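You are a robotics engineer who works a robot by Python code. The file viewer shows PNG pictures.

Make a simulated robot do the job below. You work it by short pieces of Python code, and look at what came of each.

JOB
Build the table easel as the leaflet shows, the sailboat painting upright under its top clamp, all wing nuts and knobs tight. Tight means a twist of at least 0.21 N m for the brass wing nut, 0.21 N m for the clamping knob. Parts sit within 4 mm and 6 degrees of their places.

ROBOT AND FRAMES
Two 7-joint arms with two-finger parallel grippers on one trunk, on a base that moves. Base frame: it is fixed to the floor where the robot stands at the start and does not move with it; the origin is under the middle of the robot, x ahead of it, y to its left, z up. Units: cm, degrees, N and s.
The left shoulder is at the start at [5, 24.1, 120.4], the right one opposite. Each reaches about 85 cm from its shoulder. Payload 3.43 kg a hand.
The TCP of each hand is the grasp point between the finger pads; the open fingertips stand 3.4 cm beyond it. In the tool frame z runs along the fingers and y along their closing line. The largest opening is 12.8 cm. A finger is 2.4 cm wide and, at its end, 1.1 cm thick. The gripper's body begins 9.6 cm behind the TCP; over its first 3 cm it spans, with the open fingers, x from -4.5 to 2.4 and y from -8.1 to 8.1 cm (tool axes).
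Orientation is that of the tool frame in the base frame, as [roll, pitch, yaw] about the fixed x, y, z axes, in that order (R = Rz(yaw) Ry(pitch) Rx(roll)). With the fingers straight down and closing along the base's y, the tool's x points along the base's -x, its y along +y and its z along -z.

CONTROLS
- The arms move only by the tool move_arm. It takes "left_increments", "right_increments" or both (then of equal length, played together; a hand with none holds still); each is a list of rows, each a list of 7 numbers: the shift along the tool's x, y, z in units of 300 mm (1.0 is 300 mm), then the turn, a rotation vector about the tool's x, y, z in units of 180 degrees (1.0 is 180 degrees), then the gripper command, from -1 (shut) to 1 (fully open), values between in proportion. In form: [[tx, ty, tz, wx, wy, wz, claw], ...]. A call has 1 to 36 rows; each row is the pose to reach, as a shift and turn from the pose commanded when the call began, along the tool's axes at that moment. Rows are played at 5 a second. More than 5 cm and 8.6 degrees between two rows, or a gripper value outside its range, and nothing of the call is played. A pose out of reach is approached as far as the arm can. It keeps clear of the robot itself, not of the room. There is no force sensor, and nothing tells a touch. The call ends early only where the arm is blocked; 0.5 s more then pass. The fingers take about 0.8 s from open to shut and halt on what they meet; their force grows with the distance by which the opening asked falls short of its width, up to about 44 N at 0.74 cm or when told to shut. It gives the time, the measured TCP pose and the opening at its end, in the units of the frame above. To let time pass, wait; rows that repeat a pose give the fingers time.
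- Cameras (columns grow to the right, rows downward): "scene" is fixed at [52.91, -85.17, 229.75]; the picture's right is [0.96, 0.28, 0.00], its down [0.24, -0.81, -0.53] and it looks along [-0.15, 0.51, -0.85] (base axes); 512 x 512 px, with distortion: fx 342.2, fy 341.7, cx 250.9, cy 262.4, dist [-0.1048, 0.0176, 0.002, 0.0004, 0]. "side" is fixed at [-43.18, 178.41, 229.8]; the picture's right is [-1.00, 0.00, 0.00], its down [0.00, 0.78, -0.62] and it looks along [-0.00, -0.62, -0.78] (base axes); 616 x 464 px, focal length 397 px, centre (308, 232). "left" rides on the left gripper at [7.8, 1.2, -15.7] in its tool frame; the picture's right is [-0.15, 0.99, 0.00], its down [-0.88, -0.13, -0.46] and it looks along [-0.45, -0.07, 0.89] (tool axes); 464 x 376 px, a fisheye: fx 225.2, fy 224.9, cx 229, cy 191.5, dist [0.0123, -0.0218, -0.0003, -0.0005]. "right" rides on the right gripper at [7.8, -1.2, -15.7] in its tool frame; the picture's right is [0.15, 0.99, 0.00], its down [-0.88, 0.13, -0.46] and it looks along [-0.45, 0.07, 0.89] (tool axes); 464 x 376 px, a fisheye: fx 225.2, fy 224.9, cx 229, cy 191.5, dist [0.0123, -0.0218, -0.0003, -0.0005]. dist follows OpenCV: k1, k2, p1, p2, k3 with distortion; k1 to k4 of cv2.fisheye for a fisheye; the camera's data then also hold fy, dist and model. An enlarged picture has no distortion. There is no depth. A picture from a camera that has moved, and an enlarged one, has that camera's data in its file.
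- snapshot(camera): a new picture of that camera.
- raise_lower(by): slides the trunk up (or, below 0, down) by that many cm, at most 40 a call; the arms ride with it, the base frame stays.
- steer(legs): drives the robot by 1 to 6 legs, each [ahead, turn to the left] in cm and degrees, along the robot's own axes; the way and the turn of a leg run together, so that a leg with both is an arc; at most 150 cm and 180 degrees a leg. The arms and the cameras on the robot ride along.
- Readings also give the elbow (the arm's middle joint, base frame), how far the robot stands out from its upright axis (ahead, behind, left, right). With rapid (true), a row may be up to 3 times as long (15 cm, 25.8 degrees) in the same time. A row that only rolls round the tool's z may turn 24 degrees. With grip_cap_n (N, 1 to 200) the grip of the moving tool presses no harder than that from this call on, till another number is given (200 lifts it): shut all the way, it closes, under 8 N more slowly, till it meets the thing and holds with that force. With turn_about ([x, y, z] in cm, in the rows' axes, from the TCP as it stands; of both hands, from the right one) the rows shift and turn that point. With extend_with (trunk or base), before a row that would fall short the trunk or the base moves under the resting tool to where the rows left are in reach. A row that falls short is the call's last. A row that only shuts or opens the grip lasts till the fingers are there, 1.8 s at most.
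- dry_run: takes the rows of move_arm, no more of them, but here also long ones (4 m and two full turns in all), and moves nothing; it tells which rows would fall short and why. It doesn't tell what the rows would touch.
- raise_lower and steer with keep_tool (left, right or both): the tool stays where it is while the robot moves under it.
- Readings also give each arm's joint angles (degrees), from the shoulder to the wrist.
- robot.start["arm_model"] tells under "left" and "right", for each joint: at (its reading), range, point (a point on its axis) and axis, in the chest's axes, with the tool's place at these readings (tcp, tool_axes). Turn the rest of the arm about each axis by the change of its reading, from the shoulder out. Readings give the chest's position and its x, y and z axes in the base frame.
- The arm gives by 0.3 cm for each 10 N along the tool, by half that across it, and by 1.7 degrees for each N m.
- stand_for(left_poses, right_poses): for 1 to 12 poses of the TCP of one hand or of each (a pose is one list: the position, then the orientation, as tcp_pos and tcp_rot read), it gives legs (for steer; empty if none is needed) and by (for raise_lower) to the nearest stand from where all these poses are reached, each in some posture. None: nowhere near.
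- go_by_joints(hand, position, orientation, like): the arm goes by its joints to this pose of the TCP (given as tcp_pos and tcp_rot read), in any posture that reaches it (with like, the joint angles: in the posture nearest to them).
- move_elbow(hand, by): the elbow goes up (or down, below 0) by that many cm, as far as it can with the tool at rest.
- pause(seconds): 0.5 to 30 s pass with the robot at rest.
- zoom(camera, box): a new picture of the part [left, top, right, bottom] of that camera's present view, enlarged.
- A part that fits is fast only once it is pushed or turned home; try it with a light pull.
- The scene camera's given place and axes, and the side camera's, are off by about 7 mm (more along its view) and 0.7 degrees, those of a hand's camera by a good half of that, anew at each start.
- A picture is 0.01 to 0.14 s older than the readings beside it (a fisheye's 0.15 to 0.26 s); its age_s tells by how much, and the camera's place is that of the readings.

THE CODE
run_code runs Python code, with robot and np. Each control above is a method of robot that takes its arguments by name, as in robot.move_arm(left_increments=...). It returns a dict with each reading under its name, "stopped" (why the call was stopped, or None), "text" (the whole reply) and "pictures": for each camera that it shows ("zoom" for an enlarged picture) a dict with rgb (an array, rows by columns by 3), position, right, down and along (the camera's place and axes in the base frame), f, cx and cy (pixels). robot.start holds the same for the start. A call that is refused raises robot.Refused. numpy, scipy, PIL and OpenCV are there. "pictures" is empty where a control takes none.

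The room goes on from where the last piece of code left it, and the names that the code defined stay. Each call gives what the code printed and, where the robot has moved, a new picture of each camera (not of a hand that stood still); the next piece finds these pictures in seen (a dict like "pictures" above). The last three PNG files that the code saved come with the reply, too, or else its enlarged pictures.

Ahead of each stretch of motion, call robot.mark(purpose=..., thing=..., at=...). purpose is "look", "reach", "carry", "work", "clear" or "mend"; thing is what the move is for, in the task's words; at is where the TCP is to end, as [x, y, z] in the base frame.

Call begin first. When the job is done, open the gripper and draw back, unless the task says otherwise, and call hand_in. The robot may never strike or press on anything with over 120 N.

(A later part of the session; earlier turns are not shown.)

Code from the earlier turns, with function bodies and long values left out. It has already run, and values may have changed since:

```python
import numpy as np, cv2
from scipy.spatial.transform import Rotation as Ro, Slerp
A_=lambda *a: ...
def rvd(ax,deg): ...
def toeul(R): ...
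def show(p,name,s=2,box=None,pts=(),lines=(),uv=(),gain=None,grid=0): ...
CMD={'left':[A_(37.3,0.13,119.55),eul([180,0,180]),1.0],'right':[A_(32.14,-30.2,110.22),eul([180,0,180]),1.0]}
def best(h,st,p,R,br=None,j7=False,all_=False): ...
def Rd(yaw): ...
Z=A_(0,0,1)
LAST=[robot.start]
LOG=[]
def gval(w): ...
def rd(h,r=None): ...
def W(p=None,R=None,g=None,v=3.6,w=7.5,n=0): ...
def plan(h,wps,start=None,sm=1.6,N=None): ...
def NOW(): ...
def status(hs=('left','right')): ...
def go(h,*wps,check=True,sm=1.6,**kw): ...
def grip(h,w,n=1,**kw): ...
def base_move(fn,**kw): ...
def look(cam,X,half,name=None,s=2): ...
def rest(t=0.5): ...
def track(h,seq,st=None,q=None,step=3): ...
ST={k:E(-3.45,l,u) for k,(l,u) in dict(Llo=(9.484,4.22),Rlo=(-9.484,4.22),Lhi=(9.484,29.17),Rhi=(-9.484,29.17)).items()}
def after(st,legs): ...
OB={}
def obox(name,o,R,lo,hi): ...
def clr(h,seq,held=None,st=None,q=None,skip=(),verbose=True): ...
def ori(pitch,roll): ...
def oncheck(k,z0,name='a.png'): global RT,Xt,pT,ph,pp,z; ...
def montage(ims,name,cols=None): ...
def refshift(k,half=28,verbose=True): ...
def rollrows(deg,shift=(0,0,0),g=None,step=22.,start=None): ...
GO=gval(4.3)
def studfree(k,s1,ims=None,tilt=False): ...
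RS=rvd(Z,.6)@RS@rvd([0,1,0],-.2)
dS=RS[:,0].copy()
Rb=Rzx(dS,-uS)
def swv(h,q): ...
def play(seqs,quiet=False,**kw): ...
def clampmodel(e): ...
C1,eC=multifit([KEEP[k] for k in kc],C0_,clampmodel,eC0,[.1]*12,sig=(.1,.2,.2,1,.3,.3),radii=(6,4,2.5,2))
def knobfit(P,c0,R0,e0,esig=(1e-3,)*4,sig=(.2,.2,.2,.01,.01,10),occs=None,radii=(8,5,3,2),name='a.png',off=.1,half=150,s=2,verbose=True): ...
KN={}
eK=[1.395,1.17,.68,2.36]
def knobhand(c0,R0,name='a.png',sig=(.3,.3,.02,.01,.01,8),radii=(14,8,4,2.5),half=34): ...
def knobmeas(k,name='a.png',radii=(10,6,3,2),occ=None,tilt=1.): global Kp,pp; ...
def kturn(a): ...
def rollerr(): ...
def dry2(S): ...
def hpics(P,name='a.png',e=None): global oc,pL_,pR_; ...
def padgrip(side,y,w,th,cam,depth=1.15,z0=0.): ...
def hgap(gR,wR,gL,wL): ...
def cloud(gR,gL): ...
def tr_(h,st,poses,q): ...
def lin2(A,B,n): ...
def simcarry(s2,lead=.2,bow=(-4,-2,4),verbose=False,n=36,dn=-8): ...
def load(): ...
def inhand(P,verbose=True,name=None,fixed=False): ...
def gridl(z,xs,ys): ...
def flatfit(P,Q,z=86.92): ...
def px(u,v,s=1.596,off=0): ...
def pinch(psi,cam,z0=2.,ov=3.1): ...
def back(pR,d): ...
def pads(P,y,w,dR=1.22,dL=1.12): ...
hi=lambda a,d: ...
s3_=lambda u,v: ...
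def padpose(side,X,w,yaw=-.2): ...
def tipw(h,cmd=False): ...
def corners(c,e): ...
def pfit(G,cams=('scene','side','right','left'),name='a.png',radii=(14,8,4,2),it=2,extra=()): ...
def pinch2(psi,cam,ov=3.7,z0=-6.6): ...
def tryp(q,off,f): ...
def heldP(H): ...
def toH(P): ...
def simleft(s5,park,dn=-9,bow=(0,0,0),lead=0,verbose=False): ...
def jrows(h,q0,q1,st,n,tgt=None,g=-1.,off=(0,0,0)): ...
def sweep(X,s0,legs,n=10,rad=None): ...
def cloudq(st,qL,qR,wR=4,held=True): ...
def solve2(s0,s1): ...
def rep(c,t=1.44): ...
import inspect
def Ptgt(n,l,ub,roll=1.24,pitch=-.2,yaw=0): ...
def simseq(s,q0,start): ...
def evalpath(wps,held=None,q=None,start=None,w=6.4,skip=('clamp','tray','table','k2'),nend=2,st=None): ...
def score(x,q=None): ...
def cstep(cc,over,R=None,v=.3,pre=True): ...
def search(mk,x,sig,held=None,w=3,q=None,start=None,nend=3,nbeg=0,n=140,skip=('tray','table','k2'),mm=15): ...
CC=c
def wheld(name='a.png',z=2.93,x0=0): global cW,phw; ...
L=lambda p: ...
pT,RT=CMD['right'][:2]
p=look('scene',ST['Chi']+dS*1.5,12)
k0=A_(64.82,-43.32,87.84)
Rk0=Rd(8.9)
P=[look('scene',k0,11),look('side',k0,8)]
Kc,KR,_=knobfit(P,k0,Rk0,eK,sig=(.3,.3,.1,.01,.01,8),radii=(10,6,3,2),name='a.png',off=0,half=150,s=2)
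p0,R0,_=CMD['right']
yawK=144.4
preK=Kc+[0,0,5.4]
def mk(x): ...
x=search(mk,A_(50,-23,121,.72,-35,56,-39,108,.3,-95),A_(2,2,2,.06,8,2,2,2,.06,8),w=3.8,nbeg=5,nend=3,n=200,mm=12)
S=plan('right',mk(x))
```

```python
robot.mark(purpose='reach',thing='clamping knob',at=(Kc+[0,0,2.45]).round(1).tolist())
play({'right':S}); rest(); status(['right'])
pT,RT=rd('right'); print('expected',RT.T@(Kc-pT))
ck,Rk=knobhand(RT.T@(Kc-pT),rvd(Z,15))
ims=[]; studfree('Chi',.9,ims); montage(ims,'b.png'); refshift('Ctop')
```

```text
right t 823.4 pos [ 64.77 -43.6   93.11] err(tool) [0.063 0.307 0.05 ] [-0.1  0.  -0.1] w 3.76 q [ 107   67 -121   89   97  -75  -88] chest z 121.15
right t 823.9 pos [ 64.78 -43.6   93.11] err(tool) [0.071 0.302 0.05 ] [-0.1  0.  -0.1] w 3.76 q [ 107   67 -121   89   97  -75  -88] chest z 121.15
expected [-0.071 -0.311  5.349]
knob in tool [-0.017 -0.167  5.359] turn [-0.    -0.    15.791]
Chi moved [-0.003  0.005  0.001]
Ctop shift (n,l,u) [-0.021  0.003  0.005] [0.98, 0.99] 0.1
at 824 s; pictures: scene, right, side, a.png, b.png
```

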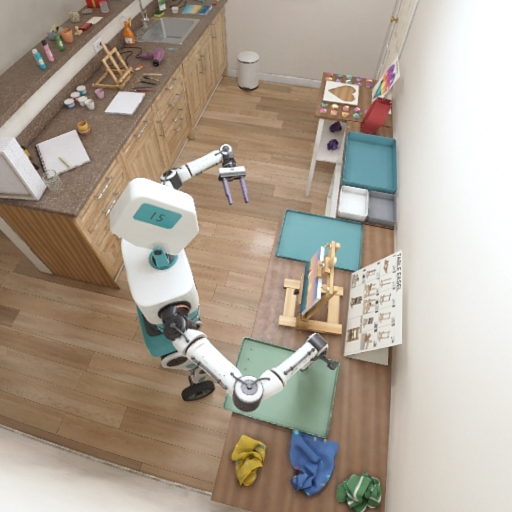

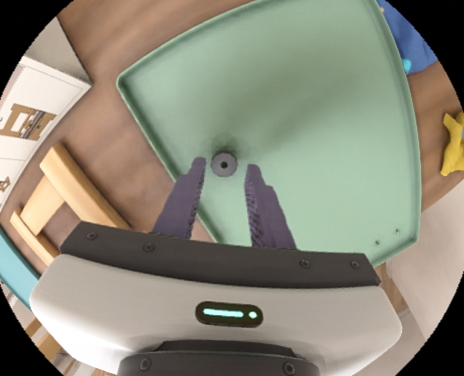

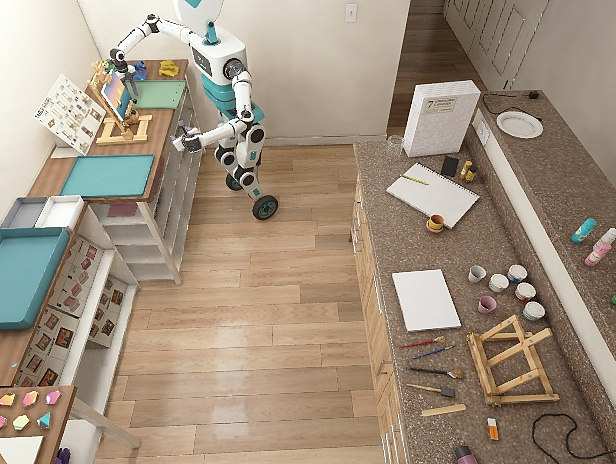

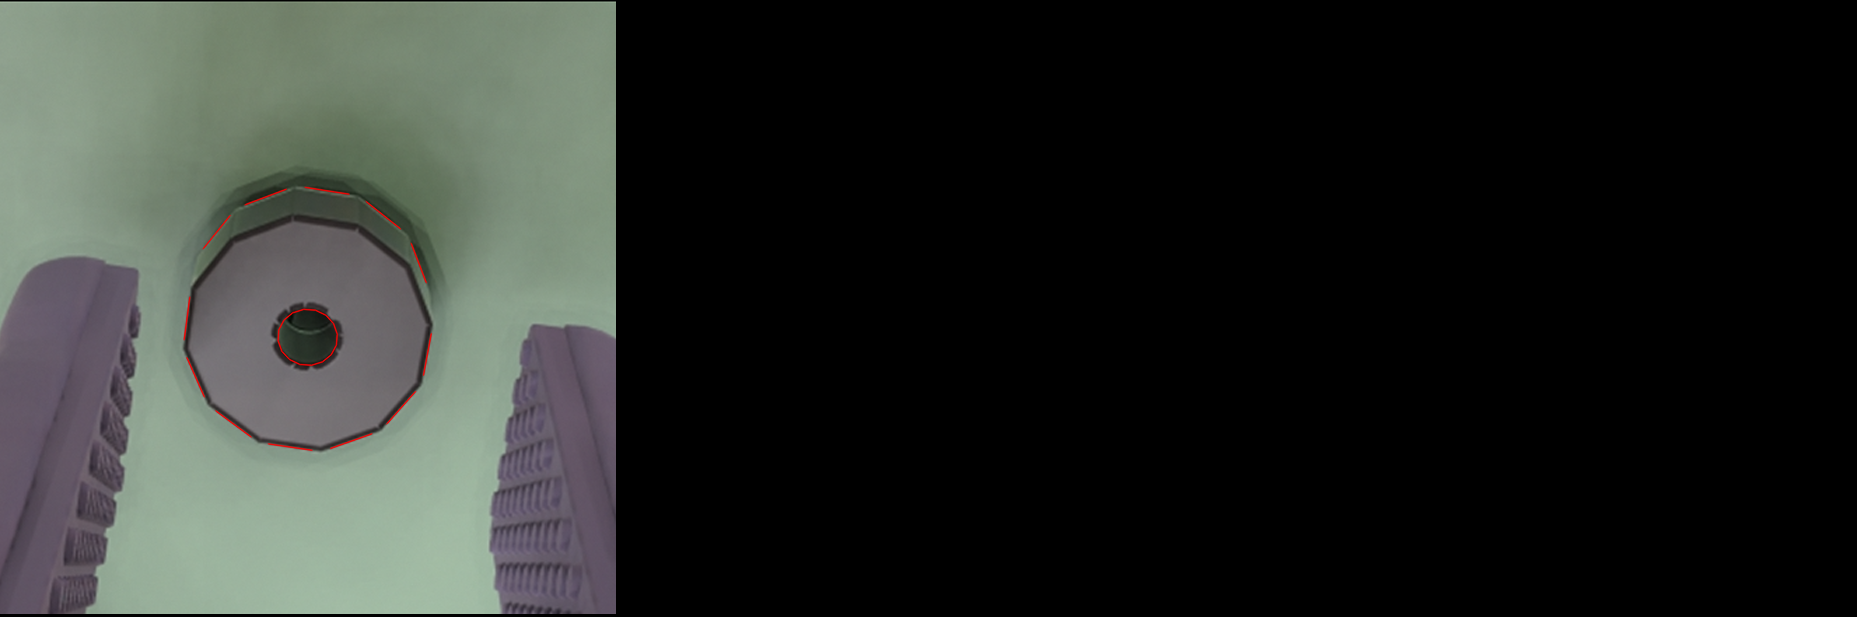

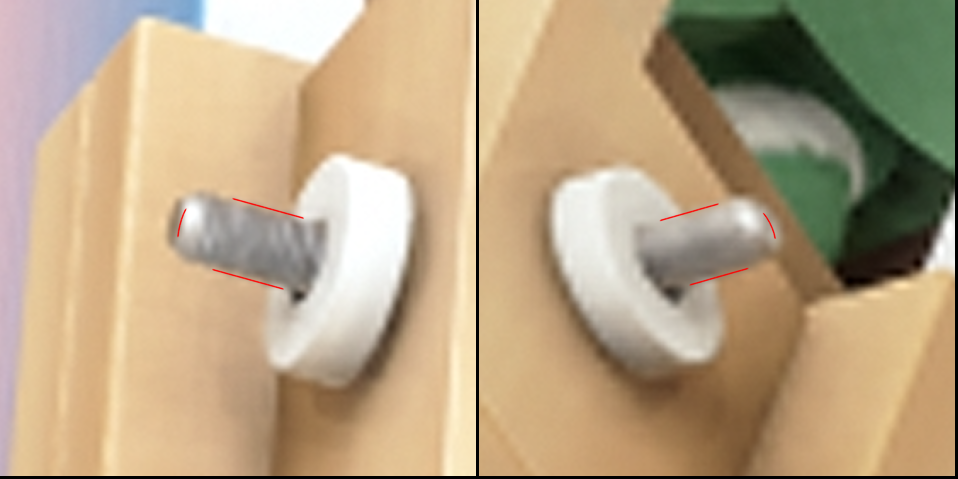

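```python
pT,RT=rd('right'); e=pT-CMD['right'][0]; e[2]=0
tgt=pT+RT@A_(ck[0],ck[1],ck[2]-2.45)-.7*e
go('right',W(tgt+[0,0,1.2],v=1.4),W(tgt,CMD['right'][1]@rvd(Z,.6),v=.8),sm=1); rest()
ck2,Rk2=knobhand(A_(0,0,2.45),rvd(Z,15))
```

```text
right t 825.1 pos [ 64.78 -43.59  90.26] err(tool) [ 0.065  0.364 -0.059] [-0.1 -0.2 -0.1] w 3.76 q [ 103   66 -121   88   96  -71  -88] chest z 121.15
knob in tool [-0.04  -0.155  2.448] turn [-0.  -0.  15.3]
at 826 s; pictures: scene, right, side, a.png
```

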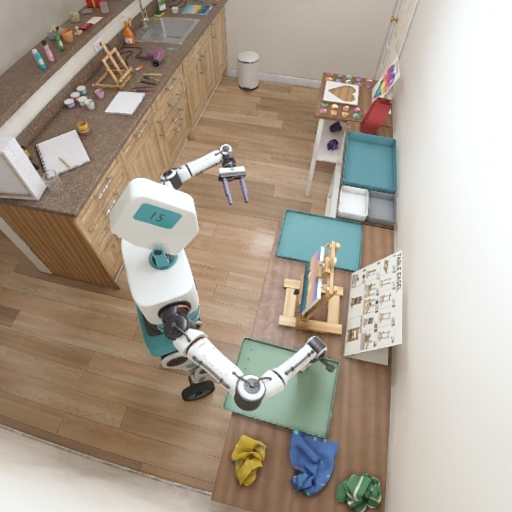

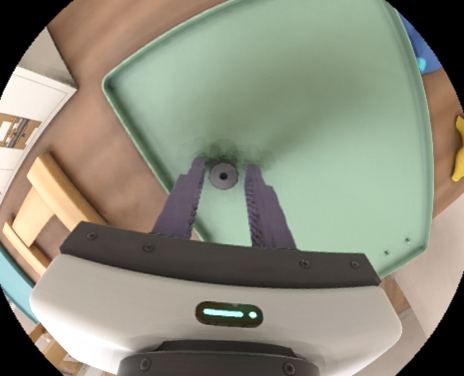

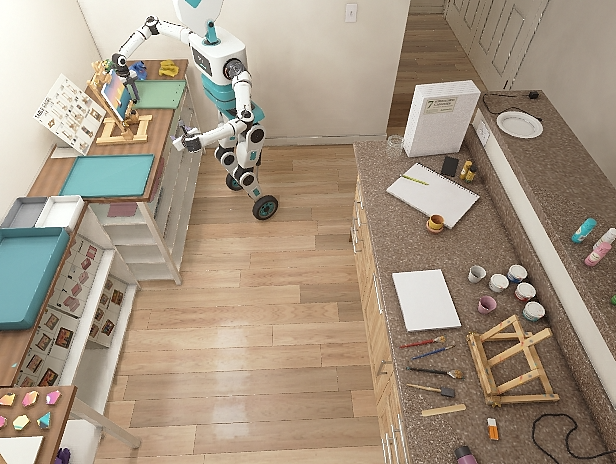

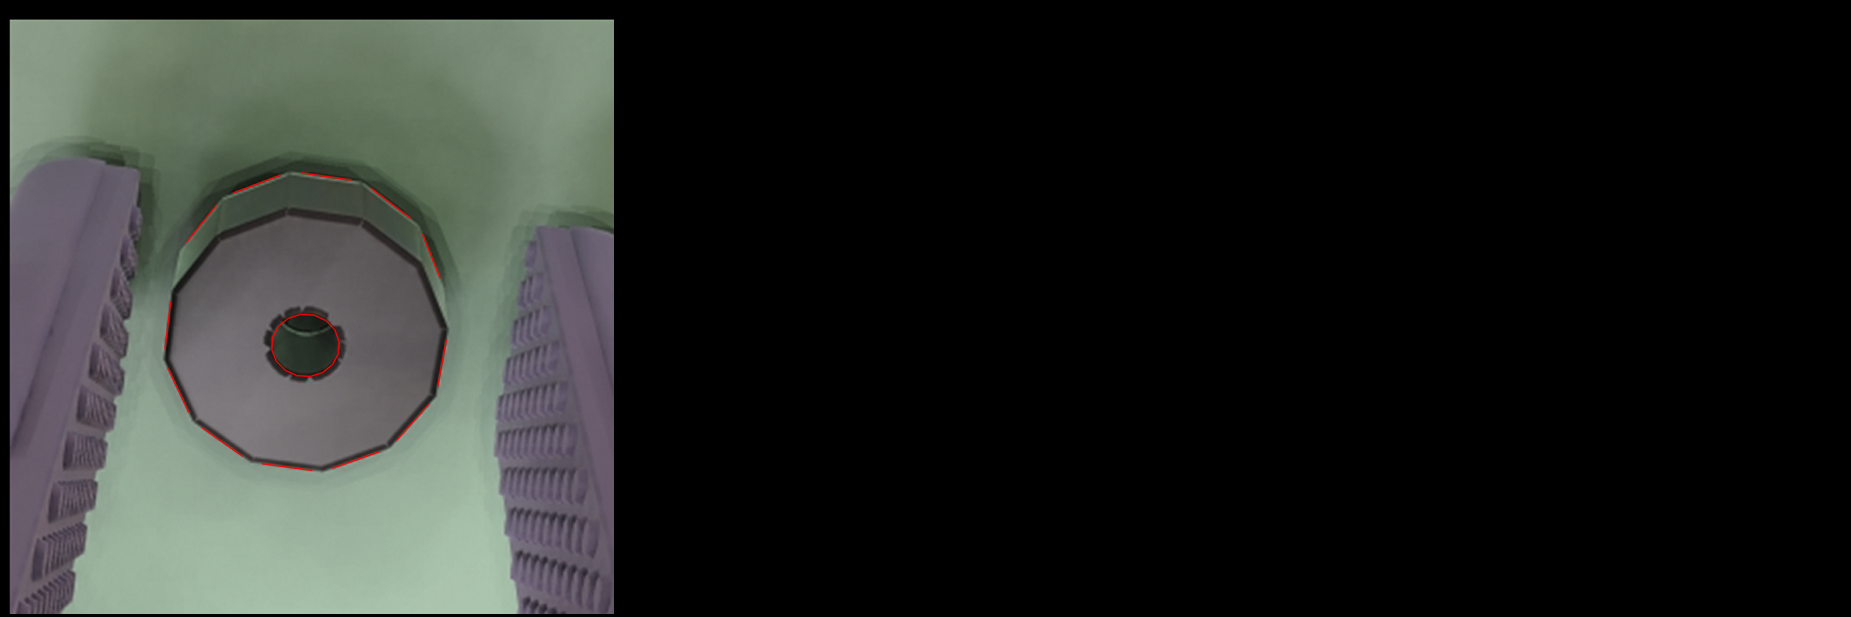

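```python
p,R,g=CMD['right']
go('right',W(p+R@A_(-.04,-.17,0),n=1),sm=1)
grip('right',0,grip_cap_n=14); rest()
cK,RK=knobhand(A_(0,0,2.45),rvd(Z,15),sig=(.3,.1,.05,1,1,5)); print(kturn(0))
P=[look('scene',Kc,11),look('side',Kc,8)]
montage([show(P[0],None,1.3),show(P[1],None,1.3)],'b.png')
```

```text
right t 826.3 pos [ 64.92 -43.22  90.26] err(tool) [-0.     0.153 -0.059] [-0.1 -0.2 -0.1] w 3.76 q [ 103   66 -121   88   96  -71  -88] chest z 121.15
right t 827.7 pos [ 64.94 -43.27  90.26] err(tool) [ 0.046  0.182 -0.059] [-0.1 -0.2 -0.1] w 2.72 q [ 103   66 -121   88   96  -71  -88] chest z 121.15
knob in tool [ 0.062 -0.016  2.459] turn [-0.379 -0.863 15.18 ]
14.684259455986075
at 828 s; pictures: scene, right, side, a.png, b.png
```

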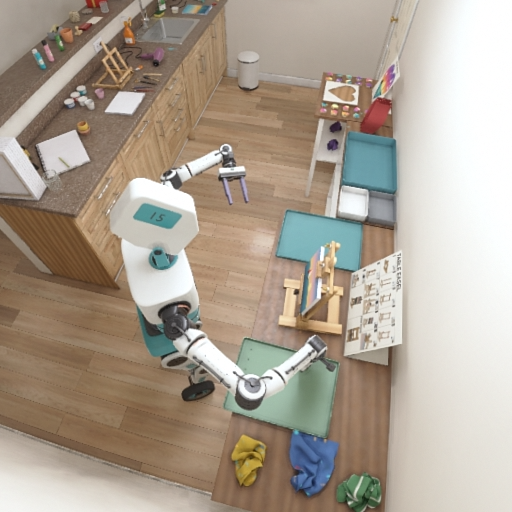

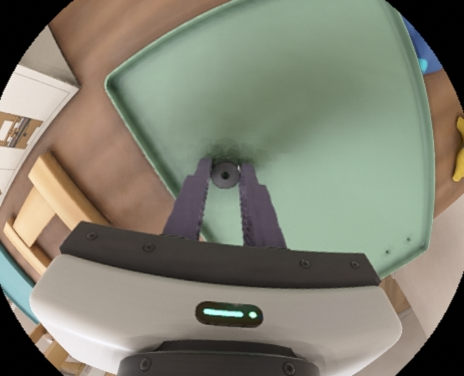

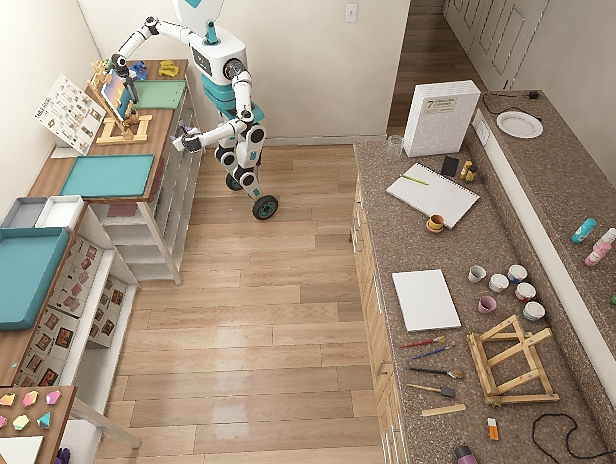

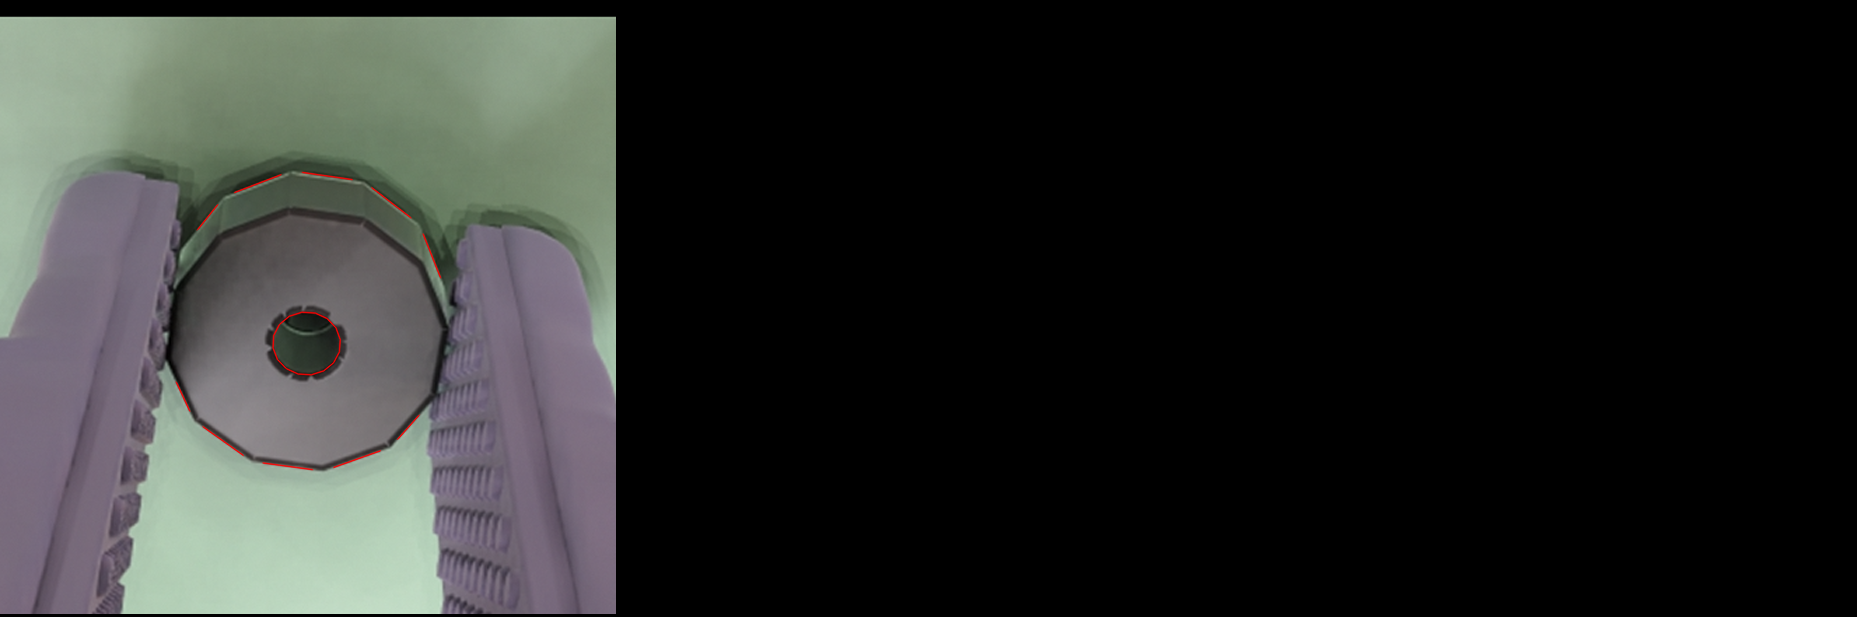

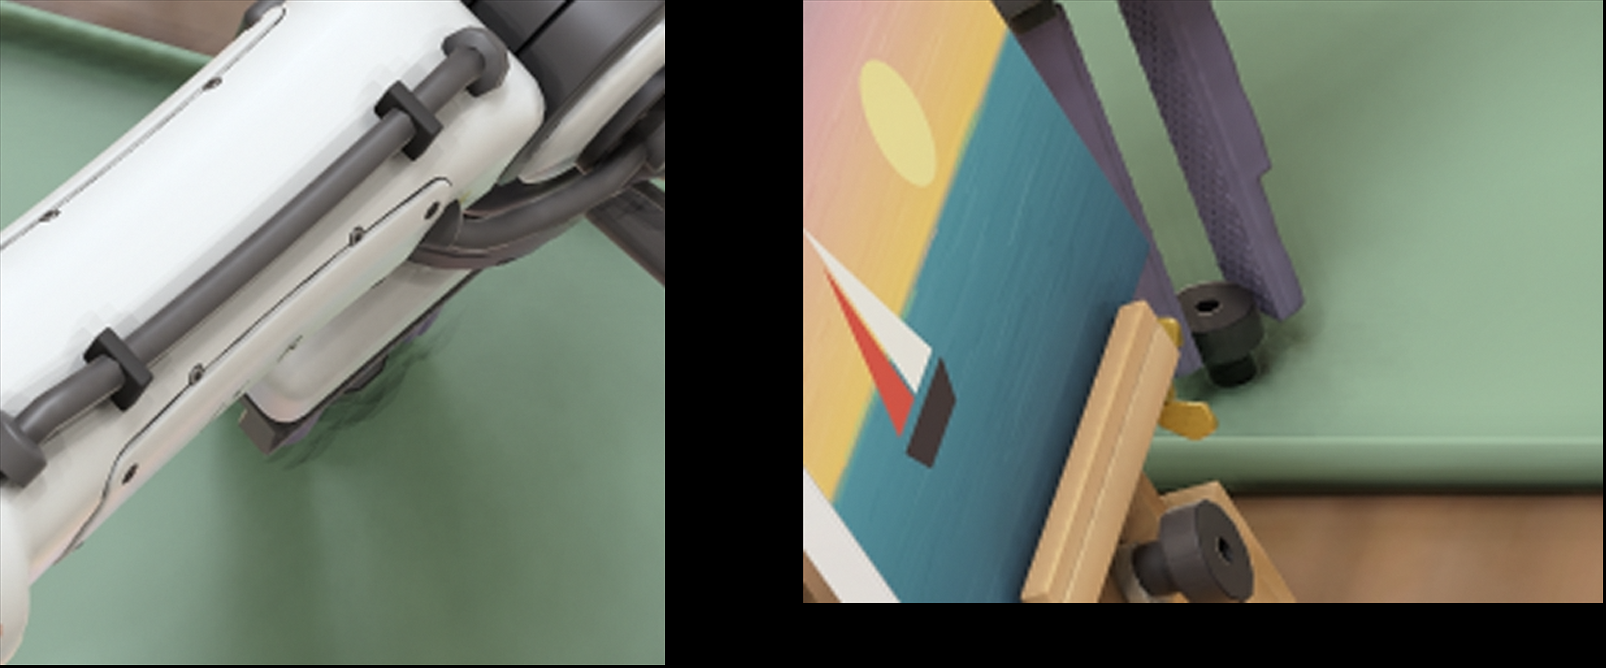

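```python
for cm,r in LOG:
    w=r['right_gripper_width']
    if 2.55<w<2.85 and r['clock']<700 and np.linalg.norm(A_(r['right_tcp_pos'])-ST['Clo'])<7:
        print(r['clock'],w,np.round(r['right_joint angles']),(RS.T@(A_(r['right_tcp_pos'])-ST['Clo'])).round(2),(RS.T@(cm['right'][0]-ST['Clo'])).round(2))
print('GO',GO)
R1=ori(1,-286); pS=ST['Chi']-R1@(cK+[0,0,eK[3]+.55]); p0=CMD['right'][0]
KP=np.array([[a,b,c_] for a in(-1.4,1.4) for b in(-1.4,1.4) for c_ in(2.45,3.7)]+[[0,0,4.85]])
obox('washOn',ST['Chi'],RS,[1.0,-.9,-.9],[1.7,.9,.9]); OB.pop('k2',None)
def mk(x): return [W(p0+[0,0,3.5],v=2.2),W(A_(*x[:3]),ori(x[3],x[4])),W(A_(*x[5:8]),ori(x[8],x[9])),W(pS-dS*1.6,R1),W(pS,v=.8)]
x=search(mk,A_(56,-39,109,.25,-190,49,-23,122,.72,-250),A_(2,2,2,.06,8,2,2,2,.06,8),held=KP,w=2.7,nbeg=3,nend=5,n=200,mm=11)
S=plan('right',mk(x)); _=clr('right',S,held=KP,skip=('tray',)); print(dry2({'right':S}))
```

```text
589.8 2.64 [  98.   -6. -131.   94.   32.  -98. -152.] [-5.16 -0.01  0.14] [-5.41 -0.06  0.02]
591.6 2.64 [  98.   -6. -132.   94.   32.  -97. -152.] [-4.78 -0.04  0.12] [-4.89 -0.13 -0.08]
593.0 2.64 [  98.   -6. -132.   93.   32.  -96. -152.] [-4.51 -0.12  0.11] [-4.56 -0.13 -0.08]
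594.3 2.64 [  98.   -6. -132.   93.   31.  -96. -152.] [-4.24 -0.06  0.12] [-4.3  -0.13 -0.14]
598.7 2.6 [ 29.  -3. -52.  92. -51. -82. 138.] [-3.97  0.03  0.  ] [-4.12 -0.13 -0.05]
605.4 2.58 [  98.   -6. -132.   92.   32.  -96. -153.] [-3.94 -0.05 -0.18] [-4.   -0.08 -0.07]
609.8 2.56 [ 29.  -3. -52.  92. -51. -82. 138.] [-3.76 -0.07 -0.05] [-3.92 -0.08 -0.07]
616.0 2.65 [  97.   -4. -130.   92.   30.  -96. -148.] [-3.81 -0.    0.06] [-3.94 -0.08 -0.07]
618.8 2.61 [  56.    8.  -83.   92.  -21. -100.    8.] [-3.72 -0.06 -0.09] [-3.9  -0.08 -0.07]
620.5 2.6 [ 40.   4. -65.  92. -38. -92.  74.] [-3.79 -0.09  0.1 ] [-3.88 -0.08 -0.07]
622.2 2.59 [ 27.  -4. -50.  92. -52. -80. 147.] [-3.58 -0.07 -0.08] [-3.86 -0.08 -0.07]
628.4 2.65 [  94.   -3. -128.   92.   26.  -98. -138.] [-3.56 -0.05 -0.09] [-3.88 -0.08 -0.07]
629.9 2.65 [  86.    3. -117.   92.   15. -101. -104.] [-3.54 -0.03 -0.1 ] [-3.87 -0.08 -0.07]
631.1 2.63 [  76.    6. -107.   92.    4. -103.  -68.] [-3.61 -0.02  0.1 ] [-3.86 -0.08 -0.07]
632.4 2.62 [  66.    8.  -95.   92.   -9. -102.  -34.] [-3.62 -0.05  0.1 ] [-3.85 -0.08 -0.07]
634.1 2.62 [  58.    8.  -85.   92.  -19. -100.    2.] [-3.6  -0.05  0.11] [-3.84 -0.08 -0.07]
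635.3 2.62 [ 48.   7. -74.  92. -29. -96.  38.] [-3.6  -0.04  0.11] [-3.83 -0.08 -0.07]
636.7 2.62 [ 40.   4. -65.  92. -39. -91.  75.] [-3.59 -0.03  0.1 ] [-3.82 -0.08 -0.07]
637.9 2.61 [ 33.  -0. -56.  92. -46. -86. 109.] [-3.57 -0.05  0.13] [-3.81 -0.08 -0.07]
639.2 2.61 [ 27.  -5. -49.  92. -52. -80. 144.] [-3.56 -0.07  0.12] [-3.8  -0.08 -0.07]
645.3 2.65 [  89.    1. -122.   92.   20. -100. -119.] [-3.77 -0.07 -0.01] [-3.8  -0.08 -0.07]
646.9 2.56 [  81.    5. -112.   92.    9. -103.  -84.] [-3.7   0.06  0.06] [-3.79 -0.08 -0.07]
648.2 2.56 [  71.    8. -100.   92.   -4. -103.  -50.] [-3.75 -0.06  0.11] [-3.78 -0.08 -0.07]
649.8 2.72 [  61.    8.  -89.   92.  -15. -102.  -15.] [-3.76 -0.16 -0.05] [-3.77 -0.08 -0.07]
651.9 2.63 [  57.    8.  -84.   92.  -19. -100.    1.] [-3.72 -0.17 -0.06] [-3.77 -0.08 -0.07]
655.5 2.61 [ 54.   8. -81.  92. -23. -99.  12.] [-3.81 -0.08 -0.  ] [-3.77 -0.08 -0.22]
656.7 2.61 [ 53.   8. -80.  92. -24. -99.  15.] [-3.8  -0.08 -0.01] [-3.77 -0.08 -0.22]
GO -0.3281250000000001
first (7.799999999999999, 28, array([34., 36., 24., 18., 68., 12.,  9.]), 4.2, array([ 135.,   14., -123.,  113.,   58.,  -98., -163.,    0.]))
[  56.    -39.    109.      0.25 -190.     49.    -23.    122.      0.72 -250.  ] (7.799999999999999, 28, array([34., 36., 24., 18., 68., 12.,  9.]), 4.2, array([ 135.,   14., -123.,  113.,   58.,  -98., -163.,    0.]))
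0 [ 65.  -43.1  90.9] [ 104   67 -121   88   96  -72  -87] m 26 e0.0 fing 2.2 table; held 0.8 table;
1 [ 64.9 -43.1  92.7] [ 106   67 -120   89   96  -75  -87] m 27 e0.0 fing 4.0 table; held 2.6 table;
2 [ 64.3 -42.8  94.8] [ 109   68 -119   93   95  -78  -88] m 27 e0.0 held 4.7 table;
3 [ 63.1 -42.2  96.9] [ 112   69 -119   98   92  -80  -90] m 28 e0.0 
4 [ 61.9 -41.7  98.9] [ 115   70 -118  103   90  -83  -92] m 28 e0.0 body 5.7 paint;
5 [ 60.7 -41.1 101. ] [ 118   71 -117  108   89  -85  -95] m 29 e0.0 
6 [ 59.5 -40.6 103. ] [ 120   72 -116  113   88  -87  -98] m 27 e0.0 body 5.9 paint;
7 [ 58.3 -40.  105.1] [ 123   72 -115  117   87  -89 -102] m 25 e0.0 
8 [ 57.1 -39.5 107.1] [ 125   72 -113  120   88  -91 -106] m 23 e0.0 
9 [ 56.  -38.6 109. ] [ 127   70 -112  123   88  -93 -109] m 21 e0.0 
10 [ 55.2 -37.2 110.5] [ 128   66 -111  124   87  -95 -110] m 19 e0.0 
11 [ 54.5 -35.5 111.9] [ 129   61 -110  125   86  -96 -111] m 18 e0.0 
12 [ 53.7 -33.8 113.2] [ 130   56 -110  126   86  -98 -112] m 17 e0.0 
13 [ 53.  -32.1 114.6] [ 131   51 -109  126   85  -99 -114] m 15 e0.0 
14 [ 52.2 -30.4 116. ] [ 132   46 -108  126   84 -100 -117] m 14 e0.0 
15 [ 51.5 -28.7 117.3] [ 133   42 -108  126   83 -101 -120] m 13 e0.0 
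16 [ 50.8 -27.  118.7] [ 134   38 -107  125   82 -102 -123] m 12 e0.0 
17 [ 50.  -25.4 120.1] [ 135   34 -107  125   81 -103 -127] m 12 e0.0 
18 [ 49.4 -23.7 121.4] [ 136   30 -107  124   79 -103 -132] m 12 e0.0 
19 [ 49.5 -22.3 122.1] [ 136   27 -108  123   77 -103 -137] m 11 e0.0 
20 [ 50.2 -21.  122.4] [ 136   24 -110  121   74 -103 -142] m 11 e0.0 
21 [ 51.  -19.8 122.7] [ 136   21 -112  119   70 -103 -147] m 11 e0.0 fing 5.9 stChi; held 5.1 clampOn;
22 [ 51.8 -18.6 122.9] [ 136   18 -115  117   67 -103 -152] m 12 e0.0 fing 4.8 stChi; held 4.2 clampOn;
23 [ 52.6 -17.3 123.2] [ 136   16 -118  116   64 -102 -157] m 13 e0.0 fing 4.0 stChi; held 3.0 stChi;
24 [ 53.3 -16.3 123.3] [ 136   14 -120  115   61 -101 -161] m 10 e0.0 fing 3.3 stChi; held 1.9 stChi;
25 [ 54.1 -15.9 123.3] [ 135   13 -122  114   59 -100 -163] m 9 e0.0 fing 2.5 stChi; held 1.1 stChi;
26 [ 54.7 -15.8 123.2] [ 135   14 -122  113   58  -99 -163] m 8 e0.0 fing 1.9 stChi; held 0.4 stChi;
27 [ 55.  -15.8 123.1] [ 135   14 -123  113   58  -98 -163] m 8 e0.0 fing 1.6 stChi; held 0.1 stChi;
every row is in reach
at 828 s; pictures: scene, side
```

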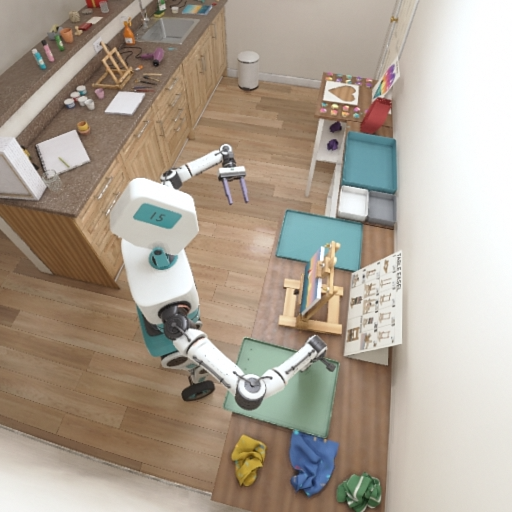

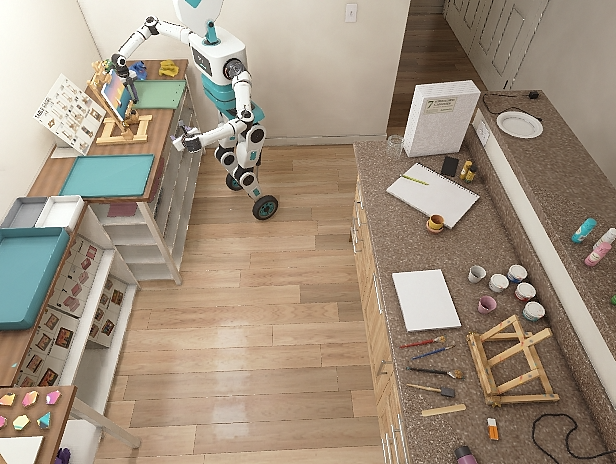

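```python
qs=track('right',S)[-1,:7]
pW=ST['Chi']-dS*3.9
def simstroke(st,q,R1,deg):
    q=track('right',[(pW,R1,-1)]*3,st=st,q=q)[-1,:7]
    for rep_ in range(2):
        A=rollrows(deg,start=(pW,R1,-1),step=23); T=track('right',A,st=st,q=q)
        print(' fwd'); 
        for t in T[::3]: print('  ',t[:7].round(0),t[7].round(2),round(swv('right',t[:7])))
        print('  ',T[-1,:7].round(0),T[:,7].max().round(2),round(swv('right',T[-1,:7])))
        B=rollrows(-deg,start=A[-1],step=23); T=track('right',B,st=st,q=T[-1,:7]); q=T[-1,:7]; print(' back',q.round(0),T[:,7].max().round(2),round(swv('right',q)))
simstroke(NOW(),qs,R1,330)
for leg in ([[-6,0]],[[-9,0]]):
    s=after(NOW(),leg); print(leg,np.round(s,1))
    q,sw,B,sc,El=best('right',s,pW,Rb,j7=True,all_=True); m=(B==0)
    print([(int(a),b[[1,3,5,6]].round().astype(int).tolist()) for a,b in zip(sw[m],q[m]) if a%20==0 and 10<a<150])
```

```text
fwd
   [ 131.   17. -121.  112.   53. -100. -144.] 0.01 131
   [ 120.   21. -109.  112.   44. -109.  -86.] 0.01 117
   [ 110.   24.  -98.  112.   34. -114.  -29.] 0.55 105
   [ 108.   24.  -96.  112.   33. -114.   36.] 0.96 103
   [ 108.   24.  -96.  112.   32. -114.  102.] 1.02 103
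   [ 108.   24.  -96.  112.   32. -114.  146.] 1.02 103
 back [ 153.   -4. -145.  112.   73.  -72. -152.] 0.02 168
 fwd
   [ 151.   -2. -143.  112.   72.  -74. -131.] 0.0 165
   [ 146.    4. -137.  112.   67.  -82.  -68.] 0.01 155
   [ 139.   11. -130.  112.   61.  -91.   -7.] 0.01 143
   [ 130.   17. -120.  112.   53. -100.   53.] 0.01 130
   [ 119.   22. -108.  112.   43. -109.  111.] 0.01 116
   [ 111.   23. -100.  112.   35. -114.  149.] 0.07 106
 back [ 154.   -5. -146.  112.   74.  -71. -152.] 0.02 169
[[-6, 0]] [ -3.6 -39.7  37.3 121.2]
[(20, [-7, 99, -98, 36]), (40, [5, 99, -107, 48]), (60, [15, 99, -112, 64]), (80, [21, 99, -112, 80]), (100, [22, 99, -107, 96]), (120, [18, 99, -98, 109]), (140, [10, 99, -86, 119])]
[[-9, 0]] [ -6.  -41.5  37.3 121.2]
[(20, [-7, 91, -94, 38]), (40, [5, 91, -102, 50]), (60, [14, 91, -106, 65]), (80, [19, 91, -106, 80]), (100, [20, 91, -102, 94]), (120, [16, 91, -94, 106]), (140, [9, 91, -83, 116])]
at 828 s; pictures: none, as the robot has not moved
```

```python
robot.mark(purpose='carry',thing='clamping knob',at=pS.round(1).tolist())
go('right',W(p0+[0,0,7],v=3))
r=base_move(robot.steer,legs=[[-9,0]])
print(NOW()); status(); print(LAST[0]['stopped'])
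p0=CMD['right'][0]; print(p0,toeul(CMD['right'][1]),CMD['right'][2])
def mk(x): return [W(A_(*x[:3]),ori(x[3],x[4])),W(A_(*x[5:8]),ori(x[8],x[9])),W(pS-dS*1.7,R1),W(pS,v=.8)]
x=search(mk,A_(53,-38,110,.3,-190,50,-24,121,.75,-255),A_(2,2,2,.06,8,2,2,2,.06,8),held=KP,w=2.7,nbeg=0,nend=6,n=200,mm=15)
S=plan('right',mk(x)); T,_=clr('right',S,held=KP,skip=('tray',)); print(dry2({'right':S}))
simstroke(NOW(),T[-1,:7],R1,360)
```

```text
right t 829.5 pos [ 65.01 -43.21  97.27] err(tool) [ 0.067  0.092 -0.069] [-0.1 -0.2 -0.1] w 2.72 q [ 111   67 -119   89   98  -81  -88] chest z 121.1
None [-5.7, -41.85, 36.9] [-5.94, -41.49, 121.13] [54.8, 28.0, 61.4, 58.3]
(-5.94, -41.49, 36.9, 121.13)
left t 830.9 pos [ 10.39  14.6  109.53] err(tool) [0. 0. 0.] [0. 0. 0.] w 6.96 q [ 62  62 -48  60 -41 106 -74] chest z 121.13
right t 830.9 pos [ 57.96 -48.58  97.17] err(tool) [0. 0. 0.] [0. 0. 0.] w 2.72 q [ 111   67 -119   89   98  -81  -88] chest z 121.13
None
[ 57.96 -48.58  97.17] [179.9   0.2 -36.1] -1.0
first (12.6, 26, array([38., 32., 19., 33., 66., 22.,  1.]), 5.1, array([ 130.,    9., -128.,   93.,   54.,  -86., -171.,    0.]))
[  53.    -38.    110.      0.3  -190.     50.    -24.    121.      0.75 -255.  ] (12.6, 26, array([38., 32., 19., 33., 66., 22.,  1.]), 5.1, array([ 130.,    9., -128.,   93.,   54.,  -86., -171.,    0.]))
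0 [ 57.7 -48.1  97.8] [ 112   67 -118   90   98  -82  -88] m 28 e0.0 
1 [ 57.2 -46.9  99.2] [ 114   66 -118   94   95  -83  -90] m 29 e0.0 
2 [ 56.5 -45.5 100.9] [ 116   65 -117   97   93  -84  -92] m 29 e0.0 
3 [ 55.9 -44.1 102.6] [ 118   64 -117  101   91  -85  -94] m 30 e0.0 
4 [ 55.2 -42.7 104.3] [ 119   62 -116  103   90  -85  -97] m 29 e0.0 
5 [ 54.5 -41.3 106. ] [ 121   61 -115  106   89  -86 -100] m 28 e0.0 
6 [ 53.9 -39.9 107.7] [ 123   60 -114  108   87  -87 -103] m 28 e0.0 
7 [ 53.3 -38.5 109.4] [ 124   58 -113  110   86  -87 -107] m 27 e0.0 
8 [ 52.8 -37.  110.7] [ 125   55 -113  111   85  -88 -110] m 26 e0.0 
9 [ 52.5 -35.6 111.9] [ 126   51 -113  111   84  -89 -113] m 25 e0.0 
10 [ 52.2 -34.2 113. ] [ 127   47 -113  111   82  -91 -116] m 24 e0.0 
11 [ 51.9 -32.8 114.1] [ 127   43 -113  111   80  -92 -119] m 23 e0.0 
12 [ 51.6 -31.3 115.2] [ 128   40 -113  110   79  -93 -123] m 22 e0.0 
13 [ 51.3 -29.9 116.4] [ 129   37 -114  110   77  -93 -127] m 21 e0.0 
14 [ 51.  -28.5 117.5] [ 130   34 -114  110   75  -93 -132] m 21 e0.0 
15 [ 50.7 -27.1 118.6] [ 130   31 -114  110   73  -93 -136] m 21 e0.0 
16 [ 50.4 -25.6 119.7] [ 131   29 -115  110   71  -93 -141] m 22 e0.0 
17 [ 50.2 -24.2 120.7] [ 132   26 -115  109   69  -92 -146] m 22 e0.0 
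18 [ 50.6 -22.6 121.4] [ 132   23 -117  107   66  -92 -151] m 21 e0.0 
19 [ 51.3 -21.  121.9] [ 132   19 -119  104   64  -92 -156] m 16 e0.0 fing 5.8 clampOn; held 5.1 clampOn;
20 [ 51.9 -19.3 122.4] [ 131   15 -121  101   61  -91 -161] m 11 e0.0 fing 4.8 stChi; held 4.1 clampOn;
21 [ 52.6 -17.7 122.9] [ 131   12 -124   98   58  -90 -165] m 6 e0.0 fing 3.9 stChi; held 3.1 stChi;
22 [ 53.3 -16.4 123.3] [ 130   10 -126   96   56  -89 -169] m 2 e0.0 fing 3.3 stChi; held 1.9 stChi;
23 [ 54.1 -15.9 123.3] [ 130    9 -127   94   55  -88 -171] m 1 e0.0 fing 2.6 stChi; held 1.1 stChi;
24 [ 54.7 -15.8 123.2] [ 130    9 -127   94   54  -87 -171] m 1 e0.0 fing 1.9 stChi; held 0.4 stChi;
25 [ 55.  -15.8 123.1] [ 130    9 -128   93   54  -86 -171] m 1 e0.0 fing 1.6 stChi; held 0.1 stChi;
every row is in reach
 fwd
   [ 127.   11. -126.   91.   51.  -86. -151.] 0.01 134
   [ 118.   16. -114.   91.   41.  -94.  -90.] 0.01 119
   [ 106.   19.  -99.   91.   29. -100.  -32.] 0.01 103
   [  94.   19.  -83.   91.   15. -105.   24.] 0.02 87
   [  81.   16.  -66.   91.   -1. -107.   78.] 0.02 69
   [  69.    9.  -50.   91.  -18. -104.  131.] 0.0 49
   [  69.    9.  -50.   91.  -18. -104.  131.] 0.02 49
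 back [ 130.    8. -131.   91.   55.  -83. -170.] 0.02 140
 fwd
   [ 128.   10. -127.   91.   52.  -85. -150.] 0.01 135
   [ 119.   16. -115.   91.   42.  -93.  -90.] 0.01 121
   [ 108.   19. -100.   91.   30. -100.  -31.] 0.01 105
   [  95.   19.  -85.   91.   16. -105.   25.] 0.02 88
   [  82.   16.  -68.   91.    0. -107.   79.] 0.02 70
   [  71.   10.  -51.   91.  -17. -105.  132.] 0.0 51
   [  71.   10.  -51.   91.  -17. -105.  132.] 0.02 51
 back [ 131.    8. -132.   91.   56.  -82. -170.] 0.02 141
at 831 s; pictures: scene, right, left, side
```

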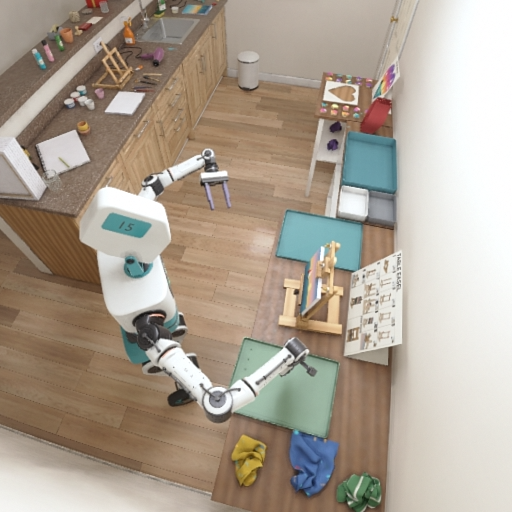

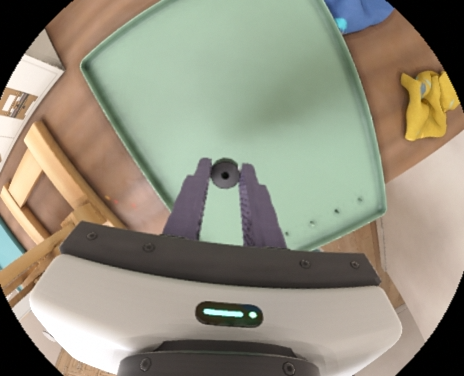

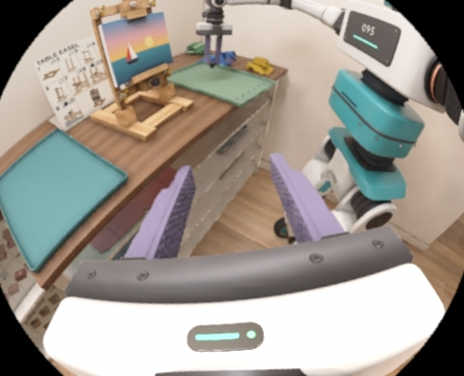

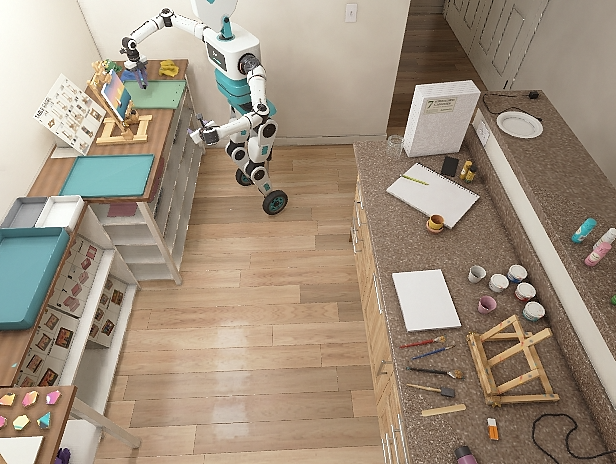

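```python
R1=ori(1,-268); pS=ST['Chi']-R1@(cK+[0,0,eK[3]+.55])
x=A_(53,-38,110,.3,-185,50,-24,121,.75,-240)
S=plan('right',mk(x)); T,_=clr('right',S,held=KP,skip=('tray',),verbose=False); print(len(S),T[-1].round(0),min(min(v[0] for v in d_.values()) for d_ in _[:-5]))
robot.mark(purpose='carry',thing='clamping knob',at=pS.round(1).tolist())
play({'right':S}); rest(); status(['right'])
cK2,RK2=knobhand(cK,RK,sig=(.2,.1,.05,1,1,5),name='b.png')
occC=[(CC,clampmodel(eC)[0])]
d=knobmeas('Chi',occ=occC)
```

```text
24 [ 129.   10. -126.   93.   53.  -87. -154.    0.] 4.161336189794604
right t 836.0 pos [ 54.81 -15.8  123.14] err(tool) [-0.002  0.017 -0.179] [-0.01 -0.04  0.06] w 2.72 q [ 128   10 -126   93   53  -88 -154] chest z 121.03
right t 836.5 pos [ 54.8  -15.81 123.12] err(tool) [-0.012 -0.005 -0.185] [-0.01 -0.04  0.06] w 2.72 q [ 128   10 -126   93   53  -88 -154] chest z 121.03
knob in tool [ 0.001 -0.008  2.598] turn [-0.078 -1.468 15.523]
fit - readings (tool) [ 0.043 -0.043  0.099] tilt [-0.354  0.634] stud - mouth: tool [-0.049  0.026  0.636] n l u [ 0.636 -0.05   0.024]
at 837 s; pictures: scene, right, side, b.png, a.png
```

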